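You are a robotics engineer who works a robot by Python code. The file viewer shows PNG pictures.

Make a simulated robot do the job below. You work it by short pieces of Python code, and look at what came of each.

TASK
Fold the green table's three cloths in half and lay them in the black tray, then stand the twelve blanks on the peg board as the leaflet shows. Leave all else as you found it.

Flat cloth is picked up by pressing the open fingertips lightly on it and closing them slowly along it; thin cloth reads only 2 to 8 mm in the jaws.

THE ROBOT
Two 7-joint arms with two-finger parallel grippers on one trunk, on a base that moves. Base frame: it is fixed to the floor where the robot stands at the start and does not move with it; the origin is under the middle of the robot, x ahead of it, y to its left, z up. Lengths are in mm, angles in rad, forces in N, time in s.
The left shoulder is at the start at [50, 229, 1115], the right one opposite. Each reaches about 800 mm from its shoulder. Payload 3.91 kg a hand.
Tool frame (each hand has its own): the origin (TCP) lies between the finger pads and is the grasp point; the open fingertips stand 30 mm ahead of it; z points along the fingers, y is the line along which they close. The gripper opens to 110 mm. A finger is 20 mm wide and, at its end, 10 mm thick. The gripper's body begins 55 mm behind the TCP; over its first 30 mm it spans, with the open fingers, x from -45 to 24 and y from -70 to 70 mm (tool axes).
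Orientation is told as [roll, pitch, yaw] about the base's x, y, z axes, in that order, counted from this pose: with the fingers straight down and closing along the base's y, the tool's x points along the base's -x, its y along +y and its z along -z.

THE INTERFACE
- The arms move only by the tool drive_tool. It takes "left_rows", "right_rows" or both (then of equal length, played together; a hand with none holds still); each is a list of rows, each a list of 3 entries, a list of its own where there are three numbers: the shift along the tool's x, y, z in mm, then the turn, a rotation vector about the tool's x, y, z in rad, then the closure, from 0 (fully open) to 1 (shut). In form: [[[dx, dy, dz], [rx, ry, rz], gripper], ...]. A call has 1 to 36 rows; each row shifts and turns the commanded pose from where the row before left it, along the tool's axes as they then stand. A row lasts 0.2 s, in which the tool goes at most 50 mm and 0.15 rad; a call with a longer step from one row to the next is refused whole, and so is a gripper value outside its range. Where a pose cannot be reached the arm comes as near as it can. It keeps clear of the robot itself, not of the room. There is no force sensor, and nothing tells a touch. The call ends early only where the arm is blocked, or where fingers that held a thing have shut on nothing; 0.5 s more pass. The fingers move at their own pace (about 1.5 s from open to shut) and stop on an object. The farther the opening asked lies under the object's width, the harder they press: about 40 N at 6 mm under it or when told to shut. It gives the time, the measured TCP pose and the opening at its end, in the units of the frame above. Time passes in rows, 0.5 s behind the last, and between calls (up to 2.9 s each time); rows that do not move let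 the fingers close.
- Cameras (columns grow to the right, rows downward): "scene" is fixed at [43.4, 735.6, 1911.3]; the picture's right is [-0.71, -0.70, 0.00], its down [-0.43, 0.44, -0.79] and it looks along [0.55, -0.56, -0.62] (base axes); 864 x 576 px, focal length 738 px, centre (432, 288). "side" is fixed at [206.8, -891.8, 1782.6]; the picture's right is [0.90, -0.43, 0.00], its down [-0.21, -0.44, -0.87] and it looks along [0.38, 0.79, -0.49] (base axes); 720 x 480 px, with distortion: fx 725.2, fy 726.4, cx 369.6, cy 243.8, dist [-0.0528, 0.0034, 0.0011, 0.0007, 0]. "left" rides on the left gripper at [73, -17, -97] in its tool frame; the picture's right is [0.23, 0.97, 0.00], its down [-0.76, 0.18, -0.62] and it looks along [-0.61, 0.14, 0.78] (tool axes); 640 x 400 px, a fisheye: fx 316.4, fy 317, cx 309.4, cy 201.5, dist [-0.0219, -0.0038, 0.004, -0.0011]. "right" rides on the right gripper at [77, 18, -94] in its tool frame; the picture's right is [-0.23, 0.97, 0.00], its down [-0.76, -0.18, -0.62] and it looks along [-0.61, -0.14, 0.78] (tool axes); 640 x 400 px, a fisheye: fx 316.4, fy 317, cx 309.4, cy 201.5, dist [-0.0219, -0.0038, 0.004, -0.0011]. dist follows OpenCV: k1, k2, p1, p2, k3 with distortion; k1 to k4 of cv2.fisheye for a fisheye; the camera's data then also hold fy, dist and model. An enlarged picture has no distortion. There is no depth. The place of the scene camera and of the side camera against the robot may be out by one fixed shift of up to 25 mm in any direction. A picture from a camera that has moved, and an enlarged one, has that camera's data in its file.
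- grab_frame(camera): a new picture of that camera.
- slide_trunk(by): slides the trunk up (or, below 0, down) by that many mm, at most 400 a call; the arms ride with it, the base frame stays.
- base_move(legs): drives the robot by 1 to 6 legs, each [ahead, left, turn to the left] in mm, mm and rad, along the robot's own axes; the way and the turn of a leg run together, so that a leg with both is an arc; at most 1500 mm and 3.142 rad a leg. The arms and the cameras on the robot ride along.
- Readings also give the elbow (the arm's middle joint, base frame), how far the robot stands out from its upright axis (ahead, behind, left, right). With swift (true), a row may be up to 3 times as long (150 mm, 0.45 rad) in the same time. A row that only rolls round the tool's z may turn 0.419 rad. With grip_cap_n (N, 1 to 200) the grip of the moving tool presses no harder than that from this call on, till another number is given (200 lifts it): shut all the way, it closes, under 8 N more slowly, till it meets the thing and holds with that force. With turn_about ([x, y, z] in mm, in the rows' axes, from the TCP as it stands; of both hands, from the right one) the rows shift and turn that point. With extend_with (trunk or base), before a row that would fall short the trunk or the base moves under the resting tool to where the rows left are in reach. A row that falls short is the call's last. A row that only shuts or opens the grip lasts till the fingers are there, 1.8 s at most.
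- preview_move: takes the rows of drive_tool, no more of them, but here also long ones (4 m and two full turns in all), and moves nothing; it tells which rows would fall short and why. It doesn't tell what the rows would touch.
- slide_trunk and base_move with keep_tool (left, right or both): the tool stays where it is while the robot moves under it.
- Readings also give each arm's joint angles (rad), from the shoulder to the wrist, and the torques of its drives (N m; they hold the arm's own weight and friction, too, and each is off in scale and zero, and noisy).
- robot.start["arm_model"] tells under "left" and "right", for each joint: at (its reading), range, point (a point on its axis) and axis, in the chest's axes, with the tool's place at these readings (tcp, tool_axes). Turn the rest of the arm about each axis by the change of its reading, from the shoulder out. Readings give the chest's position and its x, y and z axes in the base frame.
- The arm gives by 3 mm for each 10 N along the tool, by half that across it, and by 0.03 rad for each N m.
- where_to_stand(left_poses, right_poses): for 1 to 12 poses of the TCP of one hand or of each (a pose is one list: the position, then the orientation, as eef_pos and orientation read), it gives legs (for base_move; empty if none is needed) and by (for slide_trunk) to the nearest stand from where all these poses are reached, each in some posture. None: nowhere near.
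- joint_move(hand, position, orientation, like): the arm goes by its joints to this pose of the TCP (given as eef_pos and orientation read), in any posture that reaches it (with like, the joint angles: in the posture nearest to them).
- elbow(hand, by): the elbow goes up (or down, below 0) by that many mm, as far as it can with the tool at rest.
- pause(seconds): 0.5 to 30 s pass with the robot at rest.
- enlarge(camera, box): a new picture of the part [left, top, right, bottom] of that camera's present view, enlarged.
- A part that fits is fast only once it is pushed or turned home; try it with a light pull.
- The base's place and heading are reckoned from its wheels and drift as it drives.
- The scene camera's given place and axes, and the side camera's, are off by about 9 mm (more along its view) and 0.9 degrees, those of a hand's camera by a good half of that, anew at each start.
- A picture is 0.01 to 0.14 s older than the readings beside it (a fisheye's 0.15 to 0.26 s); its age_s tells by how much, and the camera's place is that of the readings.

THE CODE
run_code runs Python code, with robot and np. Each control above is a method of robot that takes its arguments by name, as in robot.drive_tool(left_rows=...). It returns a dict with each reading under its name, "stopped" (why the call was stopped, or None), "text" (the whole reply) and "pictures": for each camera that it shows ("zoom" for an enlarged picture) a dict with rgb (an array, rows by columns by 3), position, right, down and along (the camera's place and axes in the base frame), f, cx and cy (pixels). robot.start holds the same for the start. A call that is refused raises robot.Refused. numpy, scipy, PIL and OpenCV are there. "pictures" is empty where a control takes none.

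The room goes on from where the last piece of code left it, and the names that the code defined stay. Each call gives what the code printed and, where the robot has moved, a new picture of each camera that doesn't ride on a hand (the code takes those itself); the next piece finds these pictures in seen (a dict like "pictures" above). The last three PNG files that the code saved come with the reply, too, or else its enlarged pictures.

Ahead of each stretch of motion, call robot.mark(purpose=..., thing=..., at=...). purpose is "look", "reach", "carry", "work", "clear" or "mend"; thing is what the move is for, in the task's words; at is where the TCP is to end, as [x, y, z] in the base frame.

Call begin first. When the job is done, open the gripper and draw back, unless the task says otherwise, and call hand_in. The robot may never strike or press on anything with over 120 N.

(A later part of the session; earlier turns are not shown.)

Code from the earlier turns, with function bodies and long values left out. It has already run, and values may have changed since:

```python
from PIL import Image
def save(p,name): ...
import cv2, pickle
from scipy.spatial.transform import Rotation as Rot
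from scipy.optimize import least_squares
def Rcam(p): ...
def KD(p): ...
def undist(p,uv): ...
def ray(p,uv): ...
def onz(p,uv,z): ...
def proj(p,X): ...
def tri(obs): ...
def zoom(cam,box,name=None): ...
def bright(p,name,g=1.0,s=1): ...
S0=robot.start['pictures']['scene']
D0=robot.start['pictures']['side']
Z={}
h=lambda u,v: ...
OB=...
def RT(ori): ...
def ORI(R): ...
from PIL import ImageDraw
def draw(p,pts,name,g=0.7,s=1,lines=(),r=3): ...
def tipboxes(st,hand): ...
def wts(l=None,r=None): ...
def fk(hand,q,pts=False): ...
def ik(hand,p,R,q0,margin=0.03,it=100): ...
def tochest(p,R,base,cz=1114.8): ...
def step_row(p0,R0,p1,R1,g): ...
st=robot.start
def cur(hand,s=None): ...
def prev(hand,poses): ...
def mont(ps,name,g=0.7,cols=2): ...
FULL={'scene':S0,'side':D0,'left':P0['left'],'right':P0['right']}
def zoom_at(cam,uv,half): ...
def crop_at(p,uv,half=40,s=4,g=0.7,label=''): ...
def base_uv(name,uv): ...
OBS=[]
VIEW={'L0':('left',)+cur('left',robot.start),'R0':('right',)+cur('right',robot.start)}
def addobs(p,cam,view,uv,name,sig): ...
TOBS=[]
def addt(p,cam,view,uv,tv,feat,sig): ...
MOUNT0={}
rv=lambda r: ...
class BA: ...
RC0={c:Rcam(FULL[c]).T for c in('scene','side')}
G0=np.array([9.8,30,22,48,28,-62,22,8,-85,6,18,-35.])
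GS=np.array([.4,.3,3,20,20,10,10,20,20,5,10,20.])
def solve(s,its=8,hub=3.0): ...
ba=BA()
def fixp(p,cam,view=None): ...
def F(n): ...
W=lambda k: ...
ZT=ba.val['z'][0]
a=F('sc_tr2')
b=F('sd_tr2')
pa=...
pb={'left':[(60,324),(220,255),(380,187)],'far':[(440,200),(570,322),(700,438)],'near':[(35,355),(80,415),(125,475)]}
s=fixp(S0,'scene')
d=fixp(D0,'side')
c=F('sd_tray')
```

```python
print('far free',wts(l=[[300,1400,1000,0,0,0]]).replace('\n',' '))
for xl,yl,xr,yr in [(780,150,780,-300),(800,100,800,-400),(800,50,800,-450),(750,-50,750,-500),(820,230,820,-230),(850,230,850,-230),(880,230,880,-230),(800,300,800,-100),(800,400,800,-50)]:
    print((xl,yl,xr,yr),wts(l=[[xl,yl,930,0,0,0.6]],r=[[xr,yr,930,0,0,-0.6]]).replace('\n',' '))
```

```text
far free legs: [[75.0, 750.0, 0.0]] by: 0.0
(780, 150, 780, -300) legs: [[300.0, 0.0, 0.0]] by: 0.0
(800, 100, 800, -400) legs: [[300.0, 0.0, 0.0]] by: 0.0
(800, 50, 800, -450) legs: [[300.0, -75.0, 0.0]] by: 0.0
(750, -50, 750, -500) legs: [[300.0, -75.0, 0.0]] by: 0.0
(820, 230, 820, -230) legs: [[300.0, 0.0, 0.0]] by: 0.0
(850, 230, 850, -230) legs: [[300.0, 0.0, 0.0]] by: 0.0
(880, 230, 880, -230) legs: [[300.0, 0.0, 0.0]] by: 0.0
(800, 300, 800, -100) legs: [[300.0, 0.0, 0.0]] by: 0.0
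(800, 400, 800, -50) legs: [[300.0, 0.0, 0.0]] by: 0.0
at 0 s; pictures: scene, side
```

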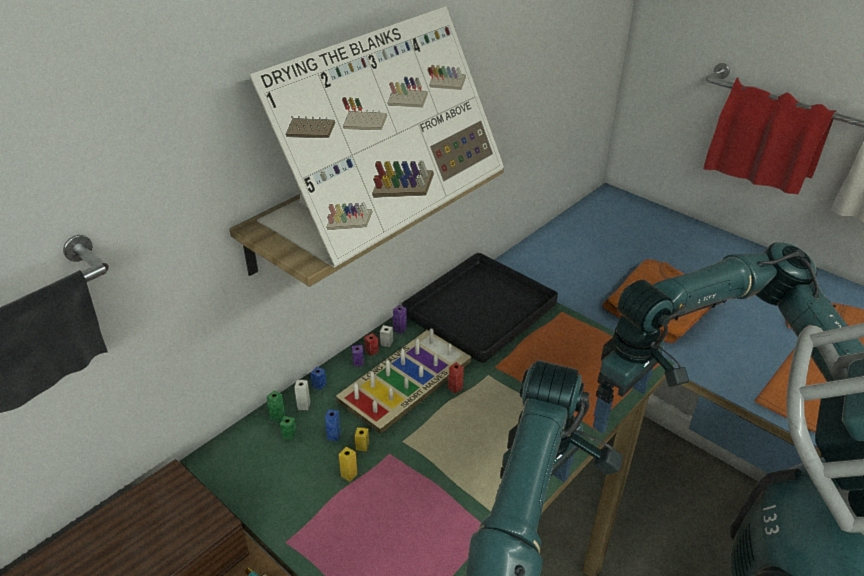

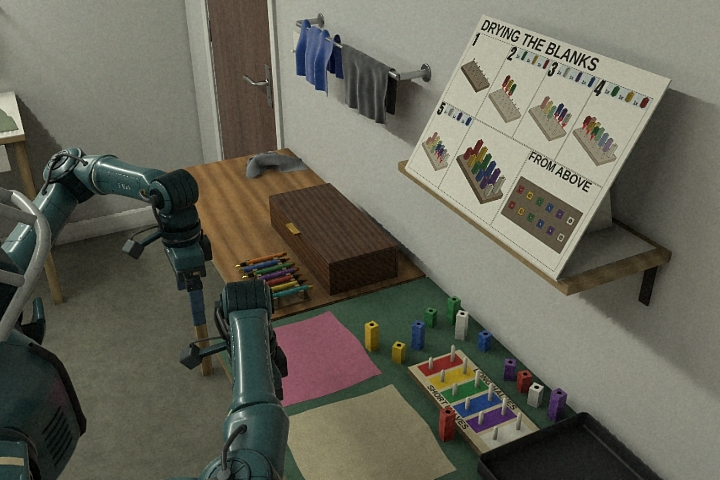

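```python
Rx=lambda a:rv([a,0,0]); Ry=lambda a:rv([0,a,0]); Rz=lambda a:rv([0,0,a])
D=np.deg2rad
def Rcloth(hand,th,tilt,lean):
    s=1 if hand=='left' else -1
    return Rz(th)@Ry(-tilt)@Rx(-s*lean)@RT([0,0,s*np.pi/2])
def pair(mid,th,tilt,lean,sep):
    "mid: point midway between the two fingertip ends"
    out={}
    for hand,s in(('left',1),('right',-1)):
        R=Rcloth(hand,th,tilt,lean); tip=np.array(mid,float)+Rz(th)@np.array([0,s*sep/2,0])
        out[hand]=(tip-30*R[:,2],R)
    return out
def prev2(seq,g=0):
    kw={}
    for hand in seq[0]:
        p,R=cur(hand); rows=[]
        for P in seq:
            rows.append(step_row(p,R,*P[hand],g)); p,R=P[hand]
        kw[hand+'_rows']=rows
    return robot.preview_move(**kw)['text']
for sep,lean in [(220,0),(210,0),(200,0),(210,5),(200,5),(200,10)]:
    print(sep,lean,prev2([pair([340,20,950],0,0,D(lean),300),pair([305,23,830],0,0,D(lean),sep)]))
base=[295,-50,0]
def chk(seq,base,cz=1114.8,q0=None):
    for hand in seq[0]:
        q=np.array((q0 or st)[hand+'_joint angles'])
        for P in seq:
            q,e,er=ik(hand,*tochest(*P[hand],base,cz),q)
            _,_,Pt,_=fk(hand,q,True)
            print(hand,P[hand][0].round(0),q,round(e,1),round(er,3),'elbow',(Rz(base[2])@Pt[3]+[base[0],base[1],cz]).round(0))
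L=D(6)
seq=[pair([600,-27,827],.01,0,L,212),pair([607,-306,827],.02,0,L,212),pair([607,-306,980],.02,0,L,212),pair([800,-306,990],.025,D(30),L,212),pair([975,-304,985],.025,D(60),L,212),pair([975,-304,935],.025,D(55),L,212),pair([860,-306,842],.025,D(30),L,212)]
chk(seq,base)
chk([pair([600,100,950],.04,0,L,212),pair([592,252,827],.04,0,L,212)],base)
```

```text
220 0 every row is in reach
210 0 every row is in reach
200 0 every row is in reach
210 5 every row is in reach
200 5 every row is in reach
200 10 every row is in reach
left [599.  82. 857.] [ 1.85  0.74 -2.15  2.34 -1.7   1.05  0.01] 0.0 0.0 elbow [ 579.  375. 1170.]
left [ 605. -197.  857.] [ 1.68 -0.18 -1.88  1.64 -1.51  1.14  0.24] 0.0 0.0 elbow [ 646.  105. 1141.]
left [ 605. -197. 1010.] [ 1.92 -0.12 -1.6   1.63 -1.25  1.38  0.18] 0.0 0.0 elbow [ 633.  122. 1218.]
left [ 782. -197. 1016.] [ 1.96 -0.16 -1.79  1.36 -1.66  1.25 -0.01] 0.0 0.0 elbow [ 628.  112. 1225.]
left [ 946. -196. 1000.] [ 1.8  -0.31 -2.08  0.91 -2.16  0.92  0.04] 0.0 0.0 elbow [ 630.   68. 1171.]
left [ 948. -196.  952.] [ 1.7  -0.33 -2.09  0.81 -2.11  0.88 -0.02] 0.1 0.0 elbow [ 631.   61. 1142.]
left [ 842. -197.  868.] [ 1.64 -0.25 -1.98  1.07 -1.84  1.03 -0.08] 0.0 0.0 elbow [ 641.   85. 1126.]
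right [ 601. -136.  857.] [ 1.59  0.64 -1.85  2.28 -1.75  1.25  0.07] 0.0 0.0 elbow [ 605. -449. 1113.]
right [ 609. -415.  857.] [ 1.72  1.59 -1.97  2.19 -1.63  1.31 -0.99] 0.0 0.0 elbow [ 359. -589. 1109.]
right [ 609. -415. 1010.] [ 1.99  1.57 -1.68  2.18 -1.31  1.76 -0.94] 0.1 0.0 elbow [ 363. -589. 1121.]
right [ 788. -415. 1016.] [ 1.9   1.34 -1.73  1.89 -1.63  1.19 -1.05] 0.0 0.0 elbow [ 430. -577. 1140.]
right [ 952. -414. 1000.] [ 1.67  1.08 -1.77  1.51 -2.05  0.49 -0.88] 0.0 0.0 elbow [ 509. -543. 1127.]
right [ 953. -414.  952.] [ 1.62  1.03 -1.81  1.45 -1.99  0.47 -0.93] 0.0 0.0 elbow [ 521. -535. 1118.]
right [ 848. -415.  868.] [ 1.64  1.14 -1.93  1.64 -1.74  0.77 -1.04] 0.0 0.0 elbow [ 490. -554. 1118.]
left [596. 209. 980.] [ 2.19  1.33 -2.01  2.39 -1.3   1.49 -0.5 ] 0.0 0.0 elbow [ 424.  476. 1161.]
left [588. 361. 857.] [ 2.04  1.78 -2.23  2.16 -1.66  1.42 -1.12] 0.0 0.0 elbow [ 307.  486. 1082.]
right [604.  -9. 980.] [ 1.9   0.21 -1.68  1.99 -1.3   1.3   0.13] 0.0 0.0 elbow [ 636. -325. 1213.]
right [596. 143. 857.] [ 1.66 -0.32 -1.86  1.47 -1.47  1.16  0.16] 0.0 0.0 elbow [ 632. -162. 1134.]
at 0 s; pictures: scene, side
```

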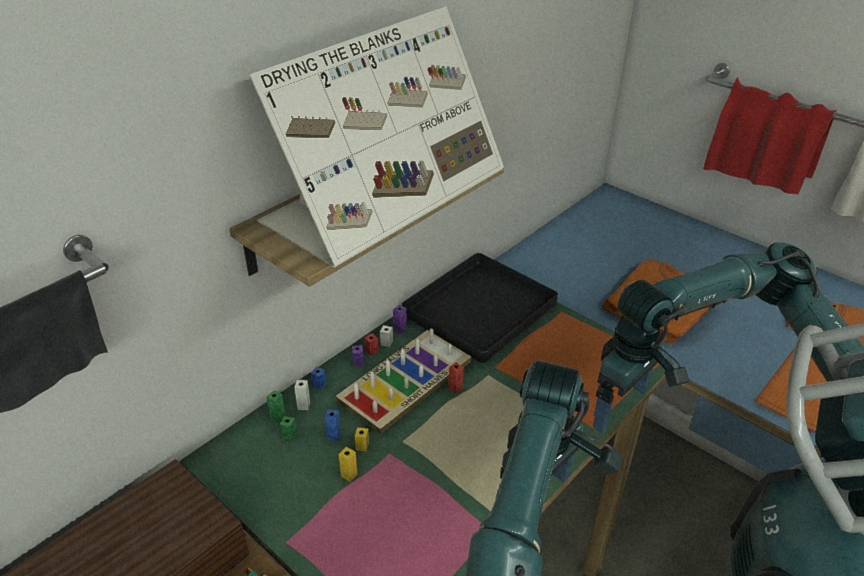

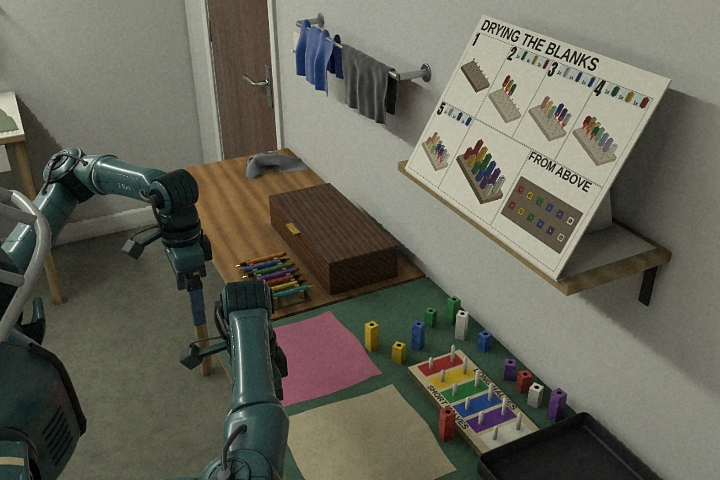

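```python
def topview(p,x0,x1,y0,y1,z,s=2.0):
    xs=np.arange(x1,x0,-1/s); ys=np.arange(y1,y0,-1/s); X,Y=np.meshgrid(xs,ys,indexing='ij')
    uv=proj(p,np.c_[X.ravel(),Y.ravel(),np.full(X.size,z)]).reshape(X.shape+(2,)).astype(np.float32)
    return cv2.remap(p['rgb'],uv[...,0],uv[...,1],cv2.INTER_LINEAR)
def gam(a,g=0.7): return (np.clip((a/255.)**g,0,1)*255).astype(np.uint8)
zz=zoom('right',[250,70,520,260])
t1=topview(fixp(zz,'right','R0'),440,760,-190,140,ZT+1.5,2); t2=topview(F('sc_cl'),440,760,80,410,ZT+1.5,2)
mont([gam(t2),gam(t1)],'a1.png')
def camcube(view,hs=16,back=16):
    hand=VIEW[view][0]; o,R=ba.campose(hand,view,ba.val); c=o-back*R[:,2]
    V=np.array([[i,j,k] for i in(-1,1) for j in(-1,1) for k in(-1,1)])*hs@R.T+c
    return [V[[0,1,3,2,0]],V[[4,5,7,6,4]],V[[0,4]],V[[1,5]],V[[2,6]],V[[3,7]]],V
l,V=camcube('L0'); tp,tR=ba.toolpose('L0',ba.val); print(((V-tp)@tR).min(0),((V-tp)@tR).max(0))
l2,V=camcube('R0'); tp,tR=ba.toolpose('R0',ba.val); print(((V-tp)@tR).min(0),((V-tp)@tR).max(0))
draw(F('sc_body'),[],'a2.png',lines=l+l2,s=1.5); draw(F('sd_body'),[],'a3.png',lines=l+l2,s=1.5)
```

```text
[  54.18  -38.15 -131.57] [105.29   3.26 -86.39]
[  58.9    -3.21 -143.17] [110.03  38.29 -98.04]
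at 0 s; pictures: a1.png, a2.png, a3.png
```

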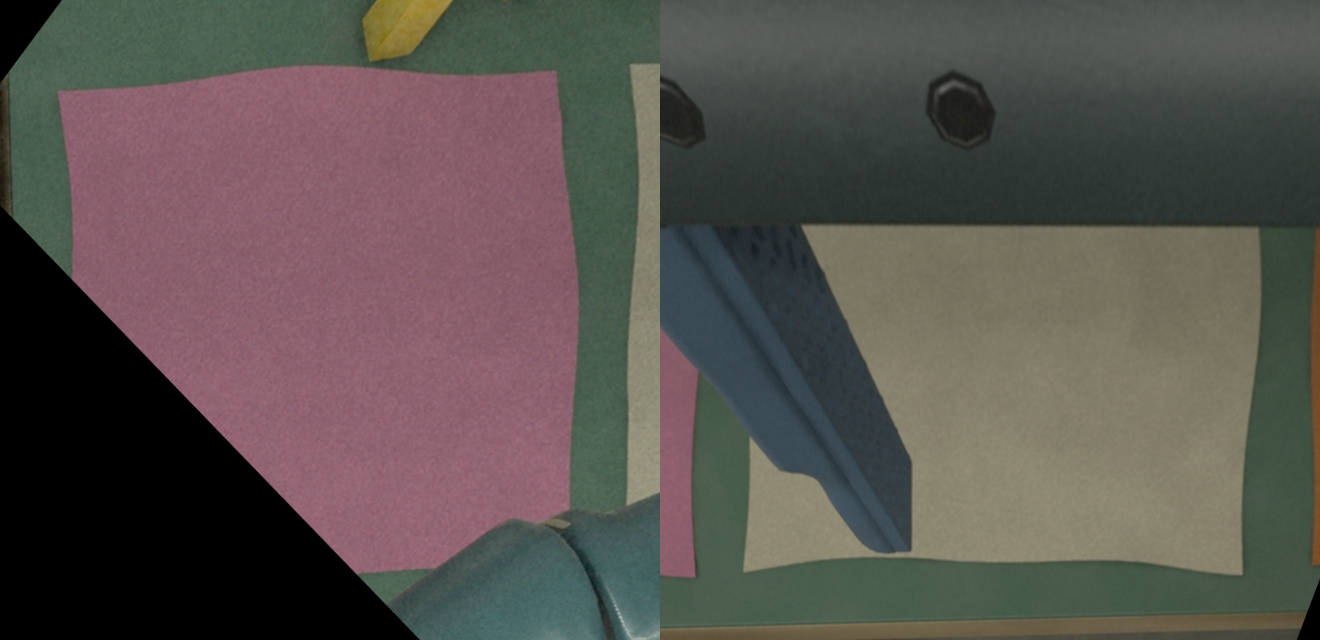

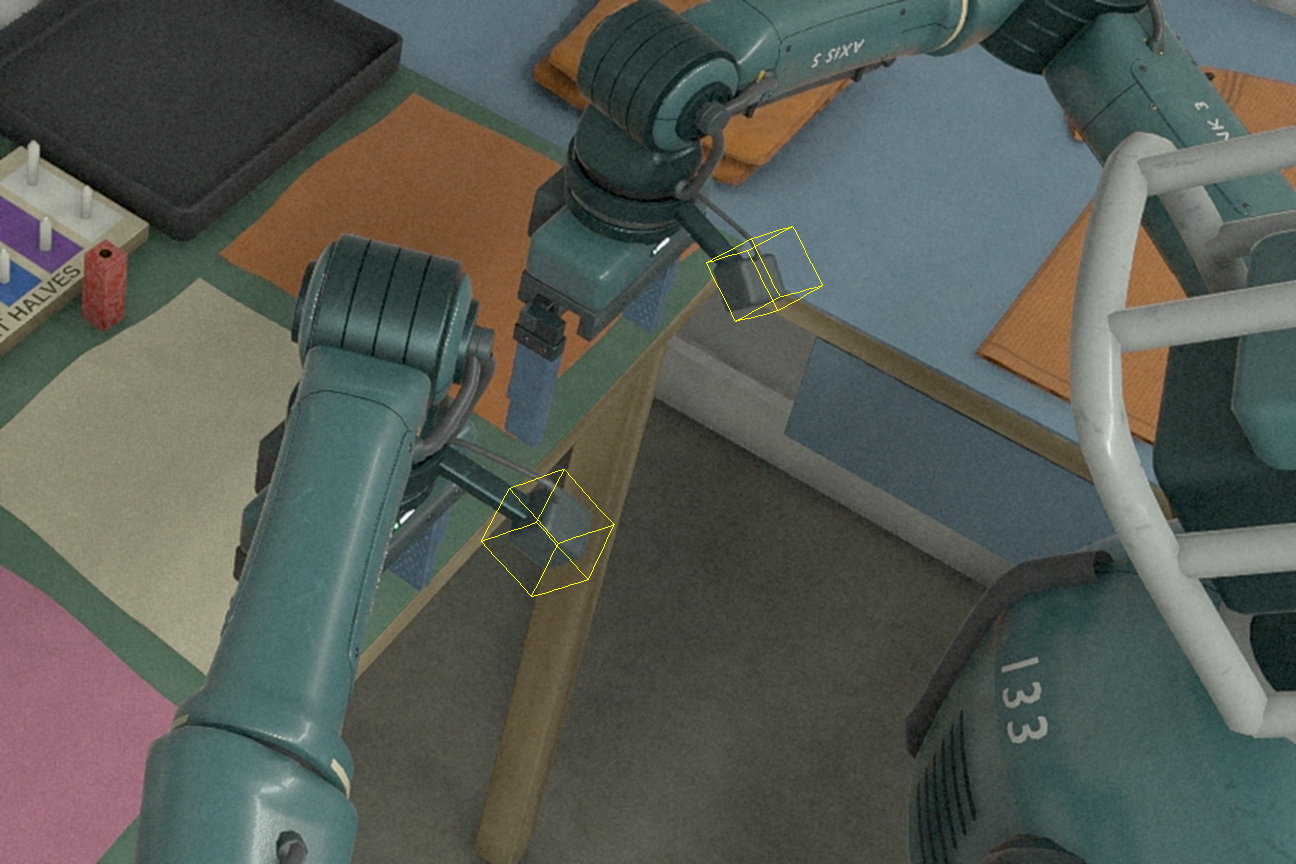

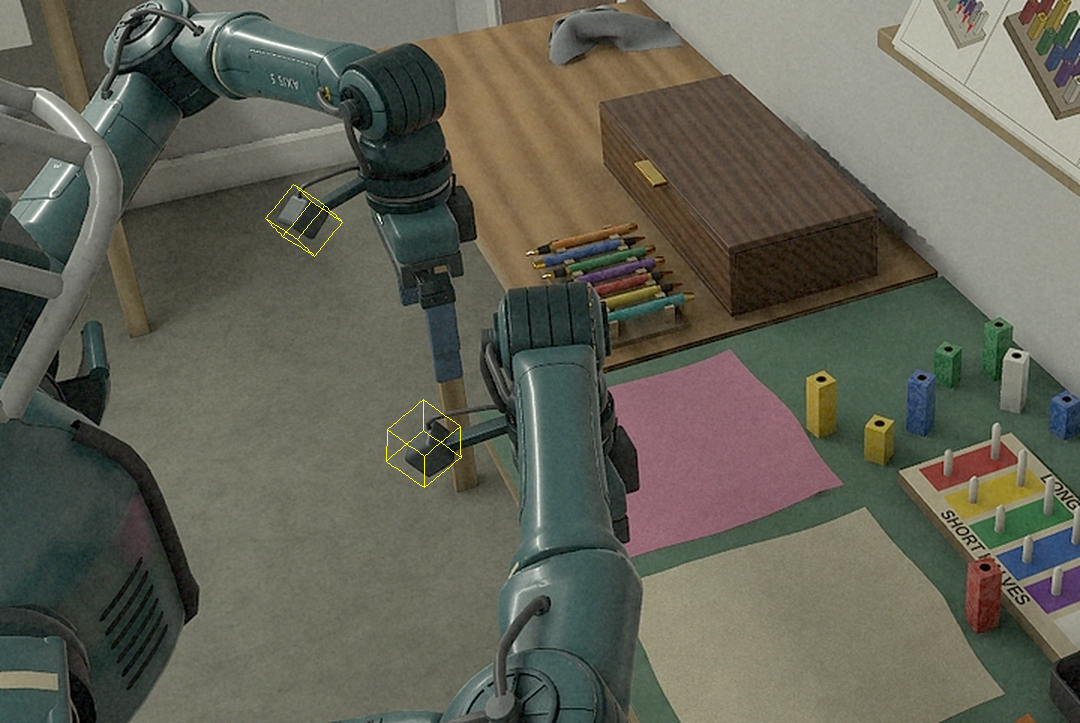

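```python
robot.mark(purpose='reach',thing='beige cloth',at=[668,133,1103])
st=robot.base_move(legs=[[292,-50,0]])
print(st['text'])
```

```text
t: 2.3
left_eef_pos: [665.6, 133.9, 1102.5]
left_orientation: [0.007, 0.002, -0.002]
left_gripper_width: 110.0
left_joint angles: [2.18, 0.827, -1.698, 1.967, -1.068, 1.717, -1.998]
left_joint torques: [9.75, -1.64, 3.74, -3.93, 0.13, -0.14, -0.01]
left_elbow: [528.2, 395.1, 1241.0]
right_eef_pos: [699.3, -144.5, 1044.0]
right_orientation: [0.003, 0.0, -0.002]
right_gripper_width: 110.0
right_joint angles: [1.855, 0.567, -1.524, 1.857, -1.283, 1.689, -1.824]
right_joint torques: [11.89, 0.15, 5.27, -2.55, 0.04, -0.03, -0.08]
right_elbow: [605.0, -427.9, 1191.8]
trunk travel left (down, up): [-335.0, 168.0]
robot x, y, heading: [293.7, -49.3, 0.005]
stands out: [450.0, 300.0, 510.0, 440.0]
chest position: [293.4, -49.6, 1114.7]
chest axes: [[1.0, 0.0022, -0.0003], [-0.0022, 1.0, 0.0001], [0.0003, -0.0001, 1.0]]
at 2 s; pictures: scene, side
```

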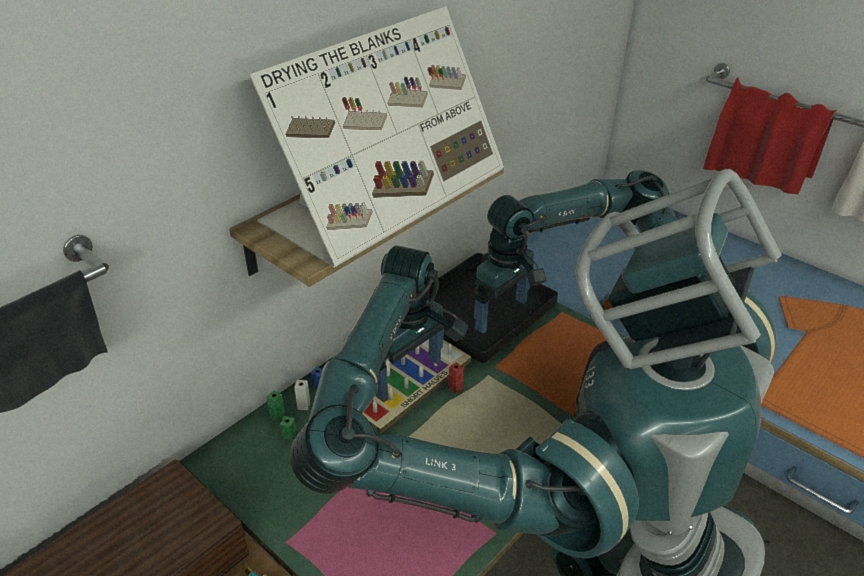

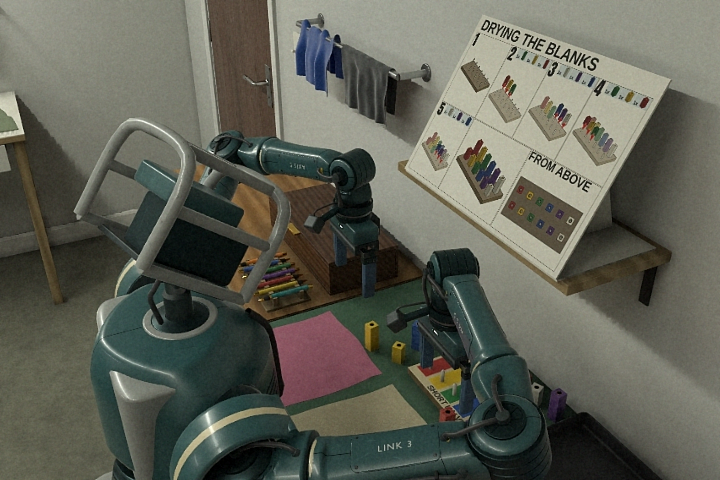

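```python
BASE1=np.array([293.5,-49.5,0.])
def toolpose(s,v,V):
    hand,p,R=VIEW[v][:3]; e=V['v_'+v]
    if v[1:]!='0':
        b=V['stand']; Q=Rz(b[2]*1e-3); p=Q@(p-BASE1)+BASE1+np.array([b[0],b[1],0]); R=Q@R
    return p+e[:3],rv(e[3:]*1e-3)@R
BA.toolpose=toolpose
ba.val['stand']=np.zeros(3)
def newview(hand,name,s=None):
    VIEW[name]=(hand,)+cur(hand,s); ba.val.setdefault('v_'+name,np.zeros(6))
PIC={}
for hand,v in(('left','L1'),('right','R1')):
    newview(hand,v); PIC[v]=robot.grab_frame(camera=hand)['pictures'][hand]
    draw(fixp(PIC[v],hand,v),[W(k) for k in ba.pts],v+'.png',s=2)
```

```text
at 2 s; pictures: L1.png, R1.png
```

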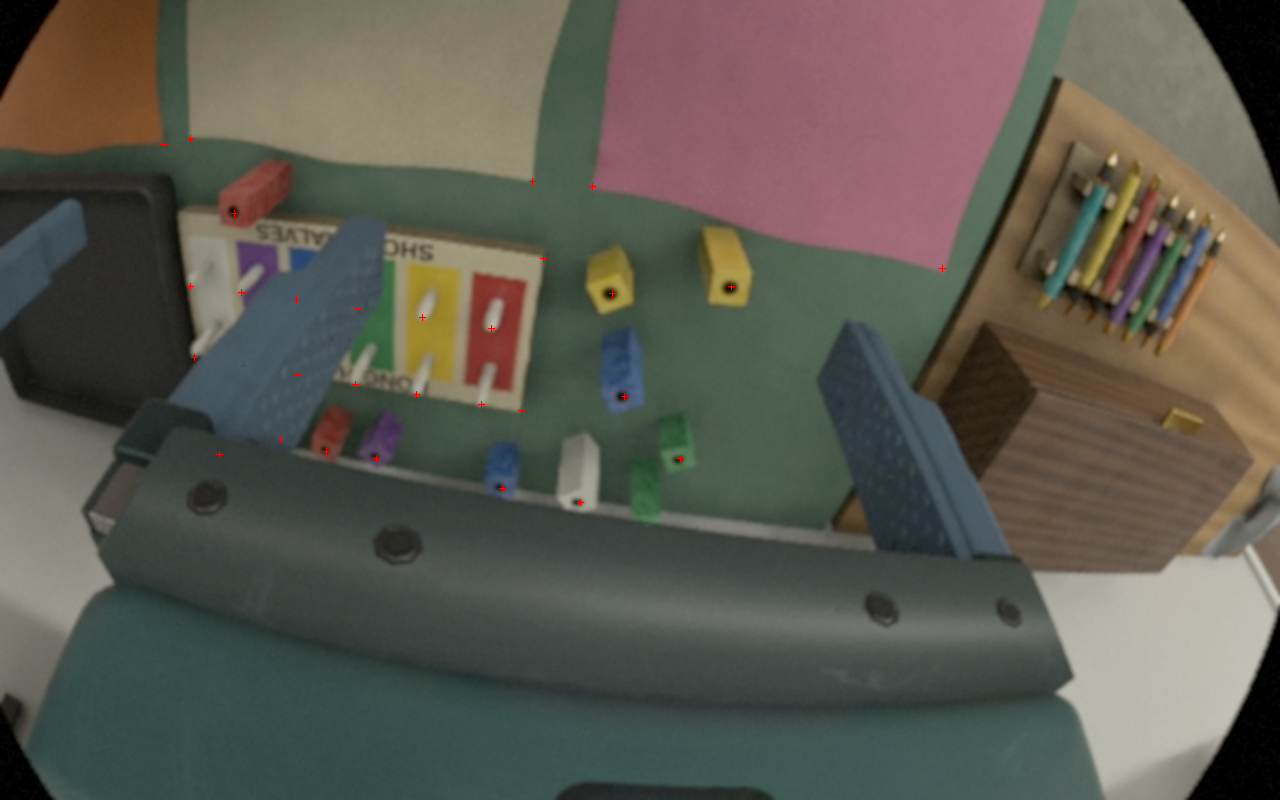

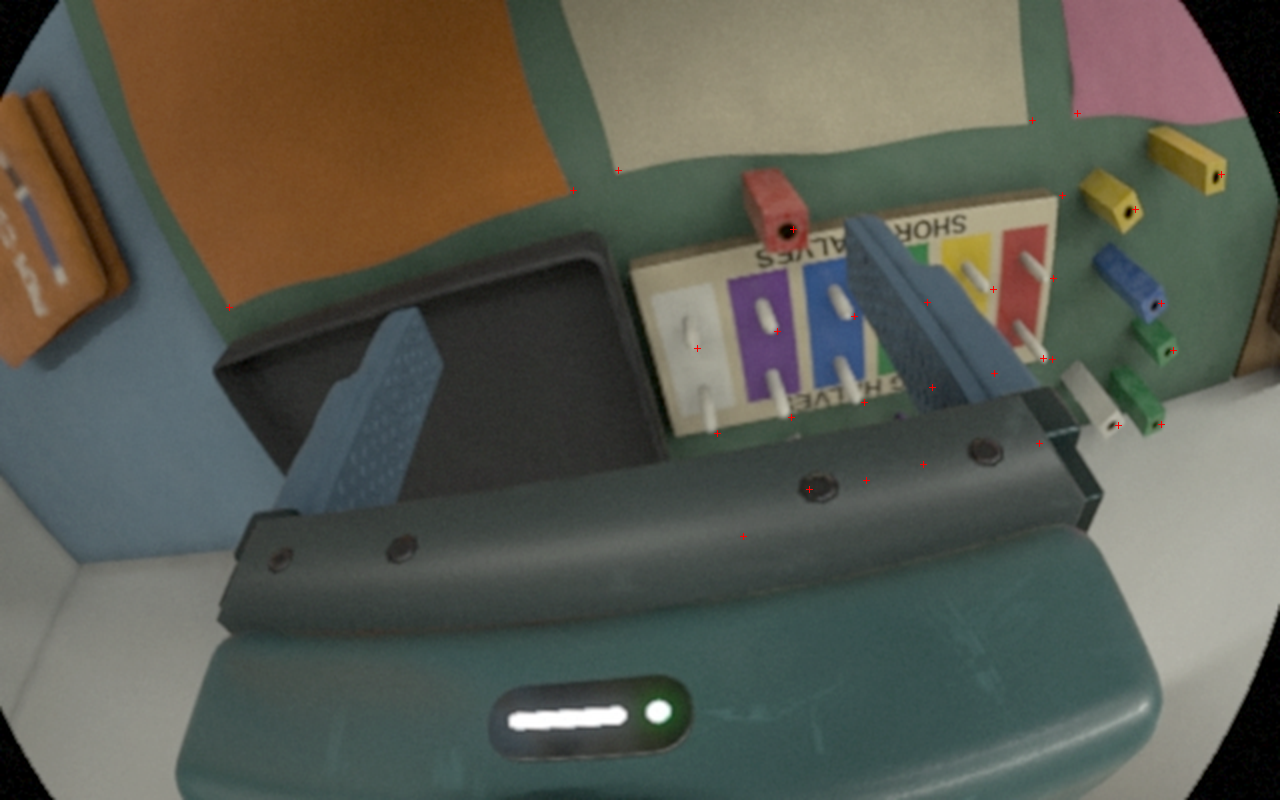

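```python
def camof(view): return VIEW[view][0]
def zoom_pt(cam,view,X,half=30):
    base=fixp(FULL[cam],cam,view); uv=proj(base,X); z=zoom_at(cam,uv,half); return z,proj(fixp(z,cam,view),X)
def find_hole(z,q,rpx,search=1.6):
    g=cv2.GaussianBlur(z['rgb'].astype(np.float32).max(2),(0,0),1.0)
    H,Wd=g.shape; yy,xx=np.mgrid[:H,:Wd]
    gs=cv2.GaussianBlur(g,(0,0),rpx*0.35); m=np.hypot(xx-q[0],yy-q[1])<rpx*search
    i=np.argmin(np.where(m,gs,1e9)); cy,cx=divmod(i,Wd)
    rr=np.hypot(xx-cx,yy-cy); hi=np.median(g[(rr>rpx*1.0)&(rr<rpx*1.5)]); lo=gs[cy,cx]
    b=((g<lo+0.55*(hi-lo))&(rr<rpx*1.7)).astype(np.uint8)
    b=cv2.morphologyEx(b,cv2.MORPH_OPEN,np.ones((3,3)))
    n,lab=cv2.connectedComponents(b); b=(lab==lab[cy,cx]).astype(np.uint8)
    c=max(cv2.findContours(b,cv2.RETR_EXTERNAL,cv2.CHAIN_APPROX_NONE)[0],key=len)
    hull=cv2.convexHull(c); M=cv2.moments(hull); e=cv2.fitEllipse(c)
    return np.array([M['m10']/M['m00'],M['m01']/M['m00']]),e
def find_corner(z,fz,X,inward,R=9):
    q=proj(fz,X); qi=proj(fz,X+np.array(inward)*8); rpx=np.linalg.norm(qi-q)/8*R
    a=cv2.GaussianBlur(z['rgb'].astype(np.float32),(0,0),0.8); H,Wd=a.shape[:2]; yy,xx=np.mgrid[:H,:Wd]
    qi=proj(fz,X+np.array(inward)*14); qo=proj(fz,X-np.array(inward)*7)
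    ci=np.median(a[np.hypot(xx-qi[0],yy-qi[1])<5],0); co=np.median(a[np.hypot(xx-qo[0],yy-qo[1])<5],0)
    t=(a-co)@(ci-co)/((ci-co)@(ci-co)); m=(t>0.5)&(np.hypot(xx-q[0],yy-q[1])<max(rpx,25))
    P=onz(fz,np.c_[xx[m],yy[m]],X[2]); s=P@np.array(inward); k=np.argsort(s)[:2]
    return np.c_[xx[m],yy[m]][k].mean(0)
def mark_crop(z,uv,label,half=50,s=2,g=0.6):
    im,(u0,v0,s)=crop_at(z,uv,half,s,g,label); d=ImageDraw.Draw(im); u=(uv[0]-u0+.5)*s-.5; v=(uv[1]-v0+.5)*s-.5
    d.line([u-4,v,u+4,v],fill=(0,255,255)); d.line([u,v-4,u,v+4],fill=(0,255,255)); return im
def auto_obs(view,names,cam=None):
    cam=cam or camof(view); out=[];ims=[]
    for k in names:
        X=W(k); z,q=zoom_pt(cam,view,X,36 if view else 45); fz=fixp(z,cam,view)
        try:
            if len(k)==2:
                uv,e=find_hole(z,q,z['f']*5/np.linalg.norm(X-fz['position']))
            else:
                inw=np.array([1 if k[-2]=='N' else -1,-1 if k[-1]=='L' else 1,0])/2**.5
                uv=find_corner(z,fz,X,inw)
        except Exception as ex: print(k,'failed',ex); continue
        out.append((z,cam,view,uv,k)); ims.append(mark_crop(z,uv,f'{view or cam} {k}'))
    return out,ims
o1,i1=auto_obs('L1',['rL','yS','yL','bL','gS','wL','bS','pS','rS','or_FL','beige_FR','beige_FL','pink_FR','pink_FL'])
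o2,i2=auto_obs('R1',['rL','yS','yL','bL','gS','wL','gL','or_FR','or_FL','beige_FR','beige_FL','pink_FR'])
mont(i1+i2,'a1.png',cols=7)
ZB={}
ZB['L1a']=zoom('left',[200,95,370,265]); ZB['R1a']=zoom('right',[300,70,470,240])
mont([ZB['L1a'],ZB['R1a']],'a2.png',0.6)
```

```text
at 2 s; pictures: a1.png, a2.png
```

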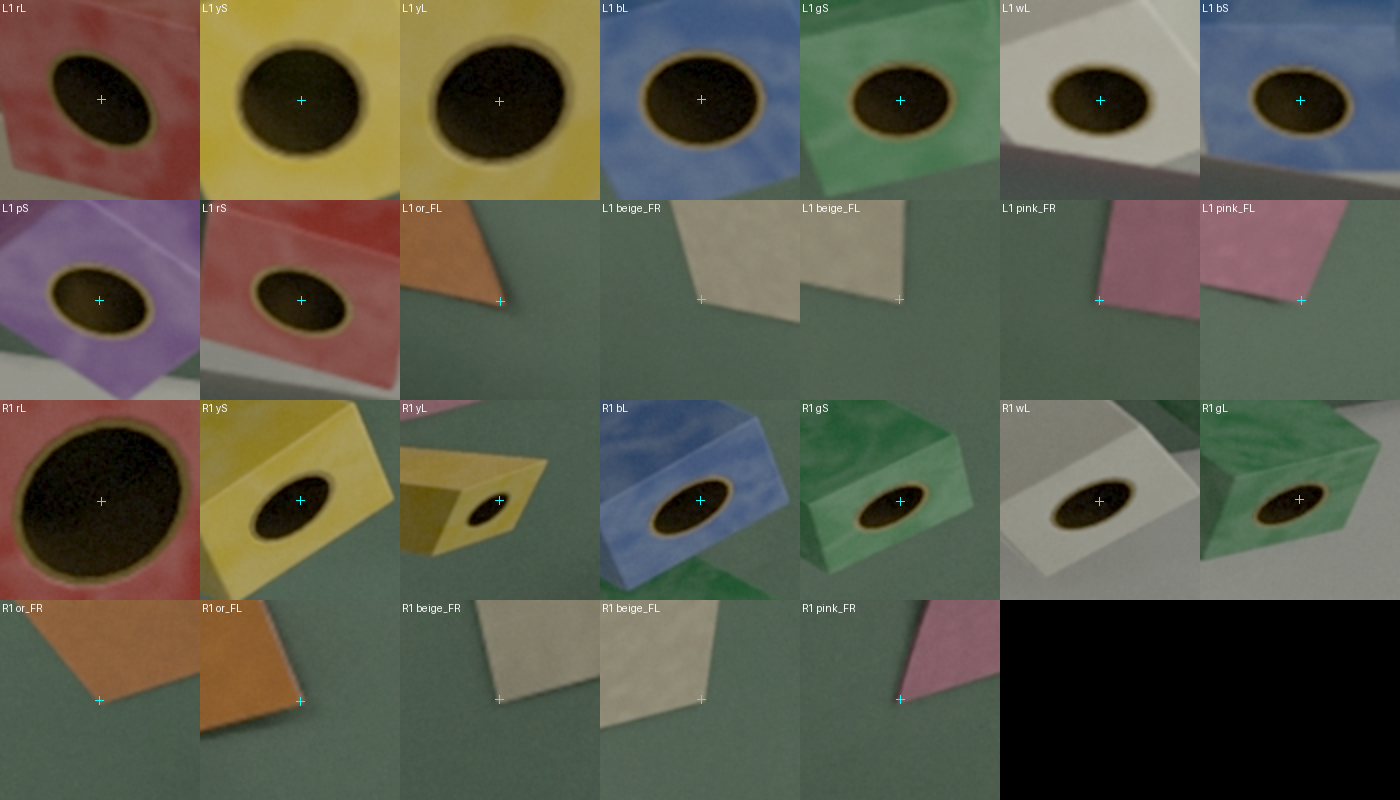

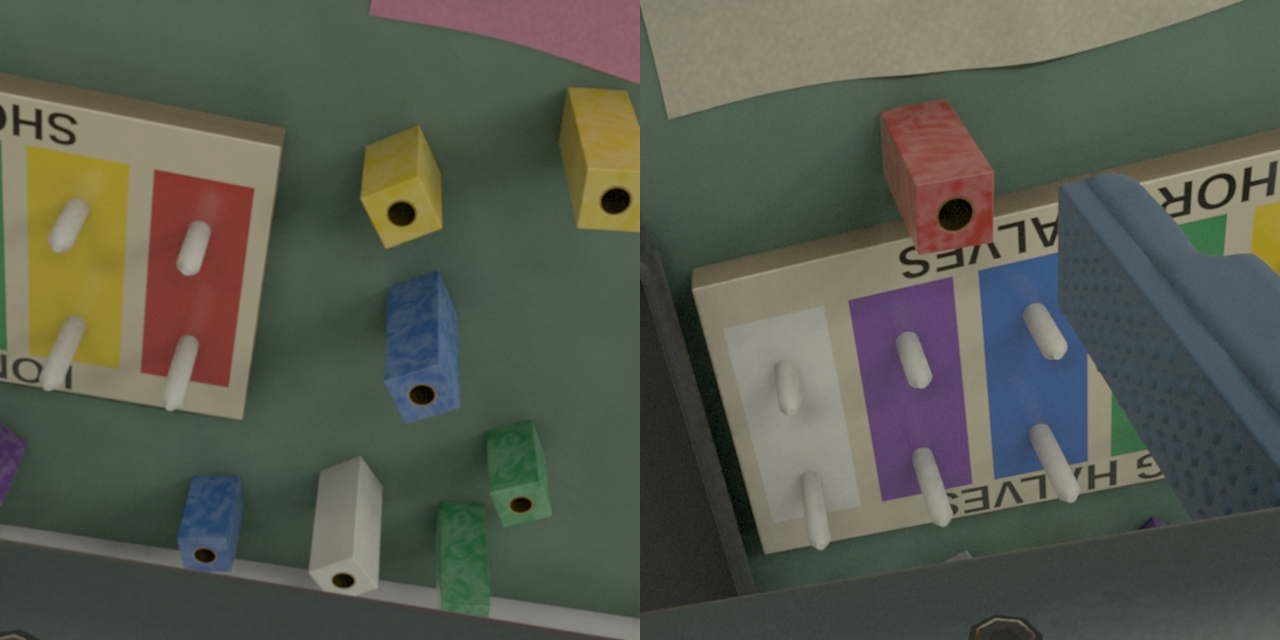

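```python
def patch(fz,X,half=20,s=6):
    return topview(fz,X[0]-half,X[0]+half,X[1]-half,X[1]+half,X[2],s)
def hole_rect(z,fz,X,search=7,s=6):
    a=patch(fz,X,20,s).astype(np.float32); g=cv2.GaussianBlur(a.max(2),(0,0),1.0); n=g.shape[0]; yy,xx=np.mgrid[:n,:n]
    r=np.arange(-45,46); rr=np.hypot(*np.meshgrid(r,r))/s
    K=(rr<4.0)/np.sum(rr<4.0)-((rr>4.8)&(rr<7.3))/np.sum((rr>4.8)&(rr<7.3))
    sc=cv2.filter2D(np.log(g+10),-1,K.astype(np.float32)); m=np.hypot(xx-20*s,yy-20*s)<search*s
    cy,cx=divmod(np.argmin(np.where(m,sc,1e9)),n)
    from scipy.ndimage import map_coordinates
    for it in range(3):
        P=[]; rs=np.arange(2.5,6.5,0.05)*s
        for t in np.linspace(0,2*np.pi,48,endpoint=False):
            v=map_coordinates(g,[cy+rs*np.sin(t),cx+rs*np.cos(t)],order=1); k=np.argmax(np.gradient(np.log(v+25)))
            P.append((cx+rs[k]*np.cos(t),cy+rs[k]*np.sin(t)))
        P=np.array(P); sol=least_squares(lambda c:np.hypot(P[:,0]-c[0],P[:,1]-c[1])-c[2],[cx,cy,4.3*s],loss='soft_l1'); cx,cy,R=sol.x
    Xw=np.array([X[0]+20-cy/s,X[1]+20-cx/s,X[2]])
    return proj(fz,Xw),R/s,Xw,np.median(np.abs(sol.fun))/s
def auto_obs(view,names,cam=None):
    cam=cam or camof(view); out=[];ims=[]
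    for k in names:
        X=W(k); z,q=zoom_pt(cam,view,X,36 if view else 45); fz=fixp(z,cam,view)
        try:
            if len(k)==2:
                uv,R,Xw,e=hole_rect(z,fz,X); print(view,k,round(R,2),(Xw-X)[:2],round(e,2))
            else:
                inw=np.array([1 if k[-2]=='N' else -1,-1 if k[-1]=='L' else 1,0])/2**.5
                uv=find_corner(z,fz,X,inw)
        except Exception as ex: print(k,'failed',ex); continue
        out.append((z,cam,view,uv,k)); ims.append(mark_crop(z,uv,f'{view or cam} {k}'))
    return out,ims
o1,i1=auto_obs('L1',['rL','yS','yL','bL','gS','wL','bS','pS','rS','or_FL','beige_FR','beige_FL','pink_FR','pink_FL'])
o2,i2=auto_obs('R1',['rL','yS','yL','bL','gS','wL','gL','or_FR','or_FL','beige_FR','beige_FL','pink_FR'])
for z,cam,view,uv,k in o1+o2: addobs(z,cam,view,uv,k,0.0006 if len(k)==2 else 0.001)
addobs(ZB['L1a'],'left','L1',(282,145),'board_NL',0.001); addobs(ZB['L1a'],'left','L1',(243,419),'board_FL',0.001)
# replace hand-picked hole centres of the fixed cameras by fitted ones
names=[k for k in ba.pts if len(k)==2]
OBS[:]=[o for o in OBS if not(o[2] is None and len(o[4])==2)]
for k in names:
    for n,uv in OB[k]:
        uv2,R,Xw,e=hole_rect(Z[n],F(n),W(k),3); addobs(Z[n],'scene' if n[:2]=='sc' else 'side',None,uv2,k,0.0002)
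_res=BA.res
def res2(s,V,rep=False):
    r=_res(s,V,rep)
    # same joint angles before and after the drive: same arm error
    return np.r_[r,V['stand']/[8,8,10],(V['v_L1']-V['v_L0'])/[.3,.3,.3,1.5,1.5,1.5],(V['v_R1']-V['v_R0'])/[.3,.3,.3,1.5,1.5,1.5]]
BA.res=res2
import inspect
def solve(s,its=8,hub=3.0):
    s.keys=[]
    for c in FULL: s.get('c_'+c,np.zeros(6))
    s.views=sorted({o[2] for o in OBS if o[2]}|{o[4] for o in TOBS}|{o[2] for o in TOBS if o[2]})
    for v in s.views: s.get('v_'+v,np.zeros(6))
    s.get('g',G0); s.get('z',None); s.get('stand',np.zeros(3))
    s.pts=sorted({o[4] for o in OBS})
    for k in s.pts:
        if 'p_'+k not in s.val:
            os_=[x for x in OBS if x[4]==k]; A=np.diag([0,0,1e-3]); b=np.array([0,0,826e-3])
            for o in os_:
                pos,R=s.campose(o[1],o[2],s.val); d=R@o[3]; M=np.eye(3)-np.outer(d,d); A=A+M; b=b+M@pos
            s.val['p_'+k]=np.linalg.solve(A,b)
        s.get('p_'+k,None)
    ix=np.cumsum([0]+[len(s.val[k]) for k in s.keys])
    un=lambda x:{k:x[ix[i]:ix[i+1]] for i,k in enumerate(s.keys)}
    x=np.concatenate([s.val[k] for k in s.keys]); f=lambda x:s.res(un(x))
    for it in range(its):
        r=f(x)
        if it<2: J=np.stack([(f(x+1e-3*e)-r)/1e-3 for e in np.eye(len(x))],1)
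        w=np.ones(len(r)) if it<1 else np.sqrt(np.minimum(1,hub/np.maximum(np.abs(r),1e-9)))
        dx=np.linalg.lstsq(J*w[:,None],-r*w,rcond=None)[0]; x=x+dx
        if it>2 and np.abs(dx).max()<0.02: break
    s.val.update({k:v.copy() for k,v in un(x).items()})
    s.sd=un(np.sqrt(np.diag(np.linalg.pinv(J.T@J)))); print('cost',0.5*(f(x)**2).sum(),len(r),it)
BA.solve=solve
ba.solve(); ba.res(ba.val,2)
for k in ba.keys: print(k,ba.val[k],ba.sd[k] if k[0]!='p' else '')
```

```text
L1 rL 4.47 [-0.77 -1.12] 0.03
L1 yS 4.58 [ 1.12 -0.67] 0.03
L1 yL 4.56 [1.57 0.13] 0.04
L1 bL 4.47 [ 1.27 -0.94] 0.03
L1 gS 4.41 [ 1.92 -0.66] 0.04
L1 wL 4.46 [ 1.11 -1.87] 0.05
L1 bS 4.39 [ 0.14 -1.76] 0.04
L1 pS 4.38 [-1.02 -1.74] 0.05
L1 rS 4.37 [-1.41 -1.68] 0.05
R1 rL 4.55 [ 1.28 -2.77] 0.04
R1 yS 4.36 [ 2.13 -5.44] 0.06
R1 yL 4.06 [ 2.42 -6.34] 0.21
R1 bL 4.27 [ 0.88 -6.51] 0.08
R1 gS 4.19 [ 0.42 -7.14] 0.1
R1 wL 4.31 [-1.09 -7.58] 0.07
R1 gL 4.24 [-1.24 -7.95] 0.11
Traceback (most recent call last):
  File "code24", line 41, in <module>
    uv2,R,Xw,e=hole_rect(Z[n],F(n),W(k),3); addobs(Z[n],'scene' if n[:2]=='sc' else 'side',None,uv2,k,0.0002)
               ~~~~~~~~~^^^^^^^^^^^^^^^^^^
  File "code24", line 9, in hole_rect
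    cy,cx=divmod(np.argmin(np.where(m,sc,1e9)),n)
                           ~~~~~~~~^^^^^^^^^^
ValueError: operands could not be broadcast together with shapes (240,240) (240,241) ()
at 2 s; pictures: 139_zoom.png, 140_zoom.png, 141_zoom.png
```

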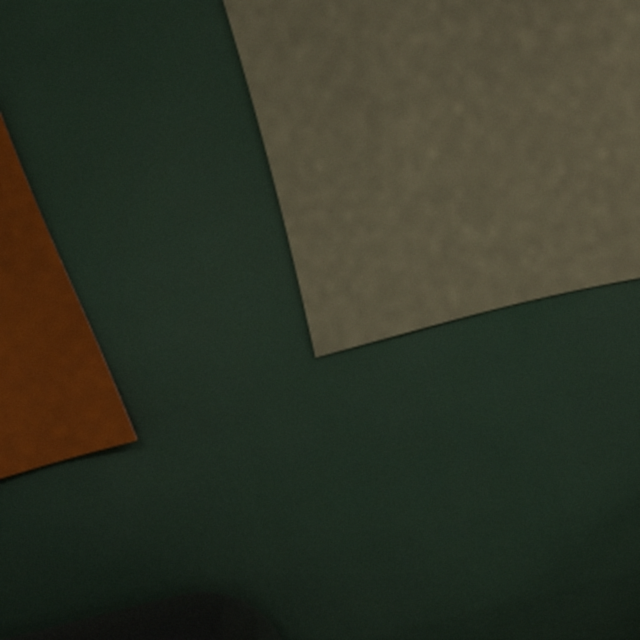

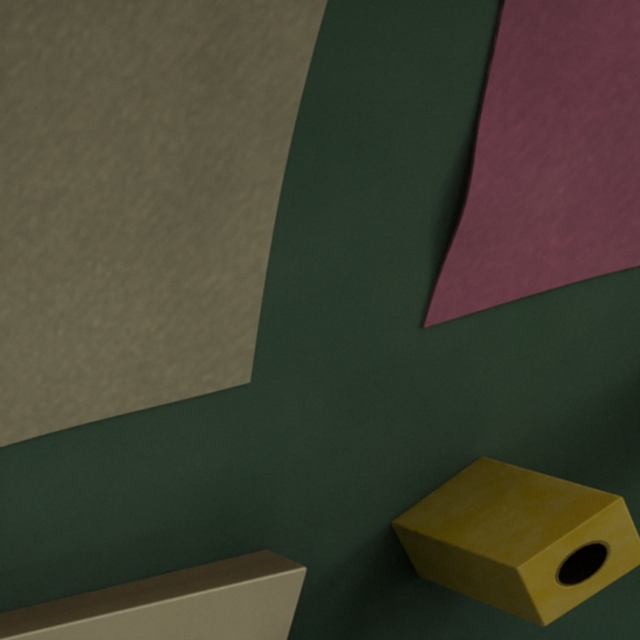

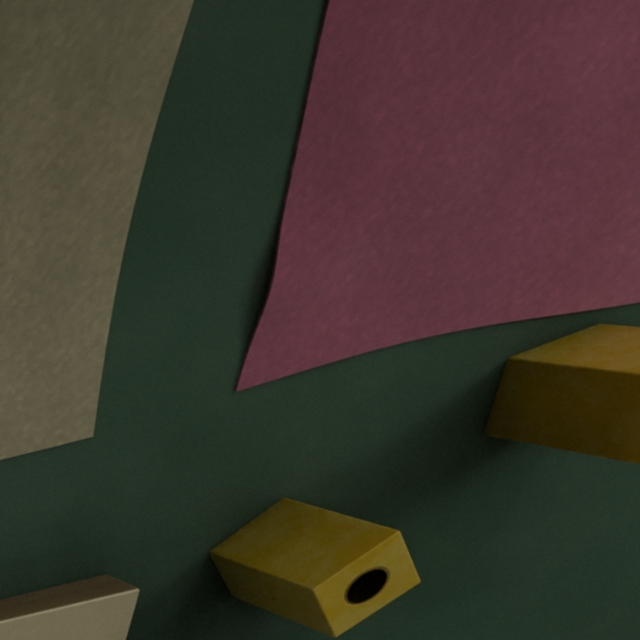

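```python
def topview(p,x0,x1,y0,y1,z,s=2.0):
    xs=x1-np.arange(int(round((x1-x0)*s)))/s; ys=y1-np.arange(int(round((y1-y0)*s)))/s; X,Y=np.meshgrid(xs,ys,indexing='ij')
    uv=proj(p,np.c_[X.ravel(),Y.ravel(),np.full(X.size,z)]).reshape(X.shape+(2,)).astype(np.float32)
    return cv2.remap(p['rgb'],uv[...,0],uv[...,1],cv2.INTER_LINEAR)
OBS[:]=[o for o in OBS if not(o[2] is None and len(o[4])==2)]
for k in names:
    for n,uv in OB[k]:
        uv2,R,Xw,e=hole_rect(Z[n],F(n),W(k),3); addobs(Z[n],'scene' if n[:2]=='sc' else 'side',None,uv2,k,0.0002)
_res=BA.res
def res2(s,V,rep=False):
    r=_res(s,V,rep)
    return np.r_[r,V['stand']/[8,8,10],(V['v_L1']-V['v_L0'])/[.3,.3,.3,1.5,1.5,1.5],(V['v_R1']-V['v_R0'])/[.3,.3,.3,1.5,1.5,1.5]]
BA.res=res2
def solve(s,its=8,hub=3.0):
    s.keys=[]
    for c in FULL: s.get('c_'+c,np.zeros(6))
    s.views=sorted({o[2] for o in OBS if o[2]}|{o[4] for o in TOBS}|{o[2] for o in TOBS if o[2]})
    for v in s.views: s.get('v_'+v,np.zeros(6))
    s.get('g',G0); s.get('z',None); s.get('stand',np.zeros(3))
    s.pts=sorted({o[4] for o in OBS})
    for k in s.pts:
        if 'p_'+k not in s.val:
            os_=[x for x in OBS if x[4]==k]; A=np.diag([0,0,1e-3]); b=np.array([0,0,826e-3])
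            for o in os_:
                pos,R=s.campose(o[1],o[2],s.val); d=R@o[3]; M=np.eye(3)-np.outer(d,d); A=A+M; b=b+M@pos
            s.val['p_'+k]=np.linalg.solve(A,b)
        s.get('p_'+k,None)
    ix=np.cumsum([0]+[len(s.val[k]) for k in s.keys])
    un=lambda x:{k:x[ix[i]:ix[i+1]] for i,k in enumerate(s.keys)}
    x=np.concatenate([s.val[k] for k in s.keys]); f=lambda x:s.res(un(x))
    for it in range(its):
        r=f(x)
        if it<2: J=np.stack([(f(x+1e-3*e)-r)/1e-3 for e in np.eye(len(x))],1)
        w=np.ones(len(r)) if it<1 else np.sqrt(np.minimum(1,hub/np.maximum(np.abs(r),1e-9)))
        dx=np.linalg.lstsq(J*w[:,None],-r*w,rcond=None)[0]; x=x+dx
        if it>2 and np.abs(dx).max()<0.02: break
    s.val.update({k:v.copy() for k,v in un(x).items()})
    s.sd=un(np.sqrt(np.diag(np.linalg.pinv(J.T@J)))); print('cost',0.5*(f(x)**2).sum(),len(r),it)
BA.solve=solve
ba.solve(); ba.res(ba.val,2)
for k in ba.keys: print(k,ba.val[k],ba.sd[k] if k[0]!='p' else '')
Image.new('RGB',(8,8)).save('a1.png')
```

```text
cost 41.96820818991675 535 3
scene None R0 ('pad', 1, -1, 110) 2.5 sig 1.63 mm
c_scene [ 16.34 -10.75   9.86  -3.84   8.33 -13.67] [3.11 3.8  4.51 1.58 1.48 2.72]
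c_side [-1.61  0.17  6.67 -6.46  5.79 -3.21] [3.55 5.18 4.43 1.33 1.65 2.96]
c_left [-2.03  2.24  0.89  5.19 -6.52 -1.25] [0.37 0.22 0.45 1.35 2.69 1.92]
c_right [ -1.91  -2.35 -14.41   4.1   -6.78   2.45] [0.4  0.26 0.46 1.55 2.71 2.01]
v_L0 [ 1.4  -0.26 -2.9  -4.76 -0.46  2.86] [1.17 1.28 1.14 1.76 2.57 2.66]
v_L1 [ 1.35 -0.28 -2.73 -5.28 -1.8   2.82] [1.17 1.29 1.14 1.84 2.62 2.69]
v_R0 [-1.59  0.39  2.57 -0.56  1.04  1.52] [1.17 1.28 1.15 1.91 2.61 2.68]
v_R1 [-1.53  0.41  2.65  0.37 -0.08  1.05] [1.17 1.28 1.15 1.88 2.64 2.69]
g [  9.49  30.06  22.33  45.84  25.16 -61.88  23.76   6.51 -85.9    5.57  18.68 -48.46] [0.12 0.3  0.44 0.35 0.21 0.48 0.52 0.14 0.43 0.3  1.58 1.38]
z [826.02 888.12 866.04 883.11 871.31 840.41] [2.17 1.9  2.   1.94 1.98 2.16]
stand [-2.09 -0.03  2.1 ] [1.51 1.31 1.53]
p_bL [830.24 175.13 888.15] 
p_bS [955.24 108.76 866.02] 
p_beige_FL [726.88  94.11 827.19] 
p_beige_FR [ 724.71 -154.34  827.01] 
p_beige_NL [474.55  98.74 827.34] 
p_beige_NR [ 472.81 -150.68  827.71] 
p_board_FL [896.55 113.77 840.38] 
p_board_NL [771.08 110.4  840.43] 
p_gL [945.38 220.84 888.08] 
p_gS [893.77 232.42 866.05] 
p_or_FL [ 729.64 -181.1   827.99] 
p_or_FR [ 735.54 -428.69  827.48] 
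p_or_NL [ 477.79 -185.49  827.22] 
p_or_NR [ 483.68 -433.81  827.52] 
p_pL [ 959.31 -125.74  888.09] 
p_pS [947.7    8.41 866.02] 
p_peg_bL [864.96 -43.64 883.1 ] 
p_peg_bS [813.34 -45.46 871.34] 
p_peg_gL [864.17   0.13 883.11] 
p_peg_gS [812.39  -1.57 871.29] 
p_peg_pL [866.04 -87.54 883.15] 
p_peg_pS [814.29 -89.04 871.32] 
p_peg_rL [861.51  87.36 883.15] 
p_peg_rS [809.85  86.38 871.27] 
p_peg_wL [ 867.62 -131.38  883.07] 
p_peg_wS [ 815.64 -133.27  871.24] 
p_peg_yL [862.94  43.2  883.08] 
p_peg_yS [810.9   42.24 871.38] 
p_pink_FL [712.95 380.08 828.63] 
p_pink_FR [723.52 131.29 827.35] 
p_pink_NL [460.87 371.72 827.45] 
p_pink_NR [471.96 122.35 827.47] 
p_rL [748.87 -78.44 888.16] 
p_rS [952.38 -34.34 866.02] 
p_tab_NL [442.09 396.55 825.74] 
p_tab_NR [ 463.42 -461.32  826.03] 
p_wL [932.43 166.45 888.06] 
p_wS [949.01 -75.63 865.99] 
p_yL [741.19 215.61 888.15] 
p_yS [773.29 154.27 866.12]
at 2 s; pictures: a1.png
```

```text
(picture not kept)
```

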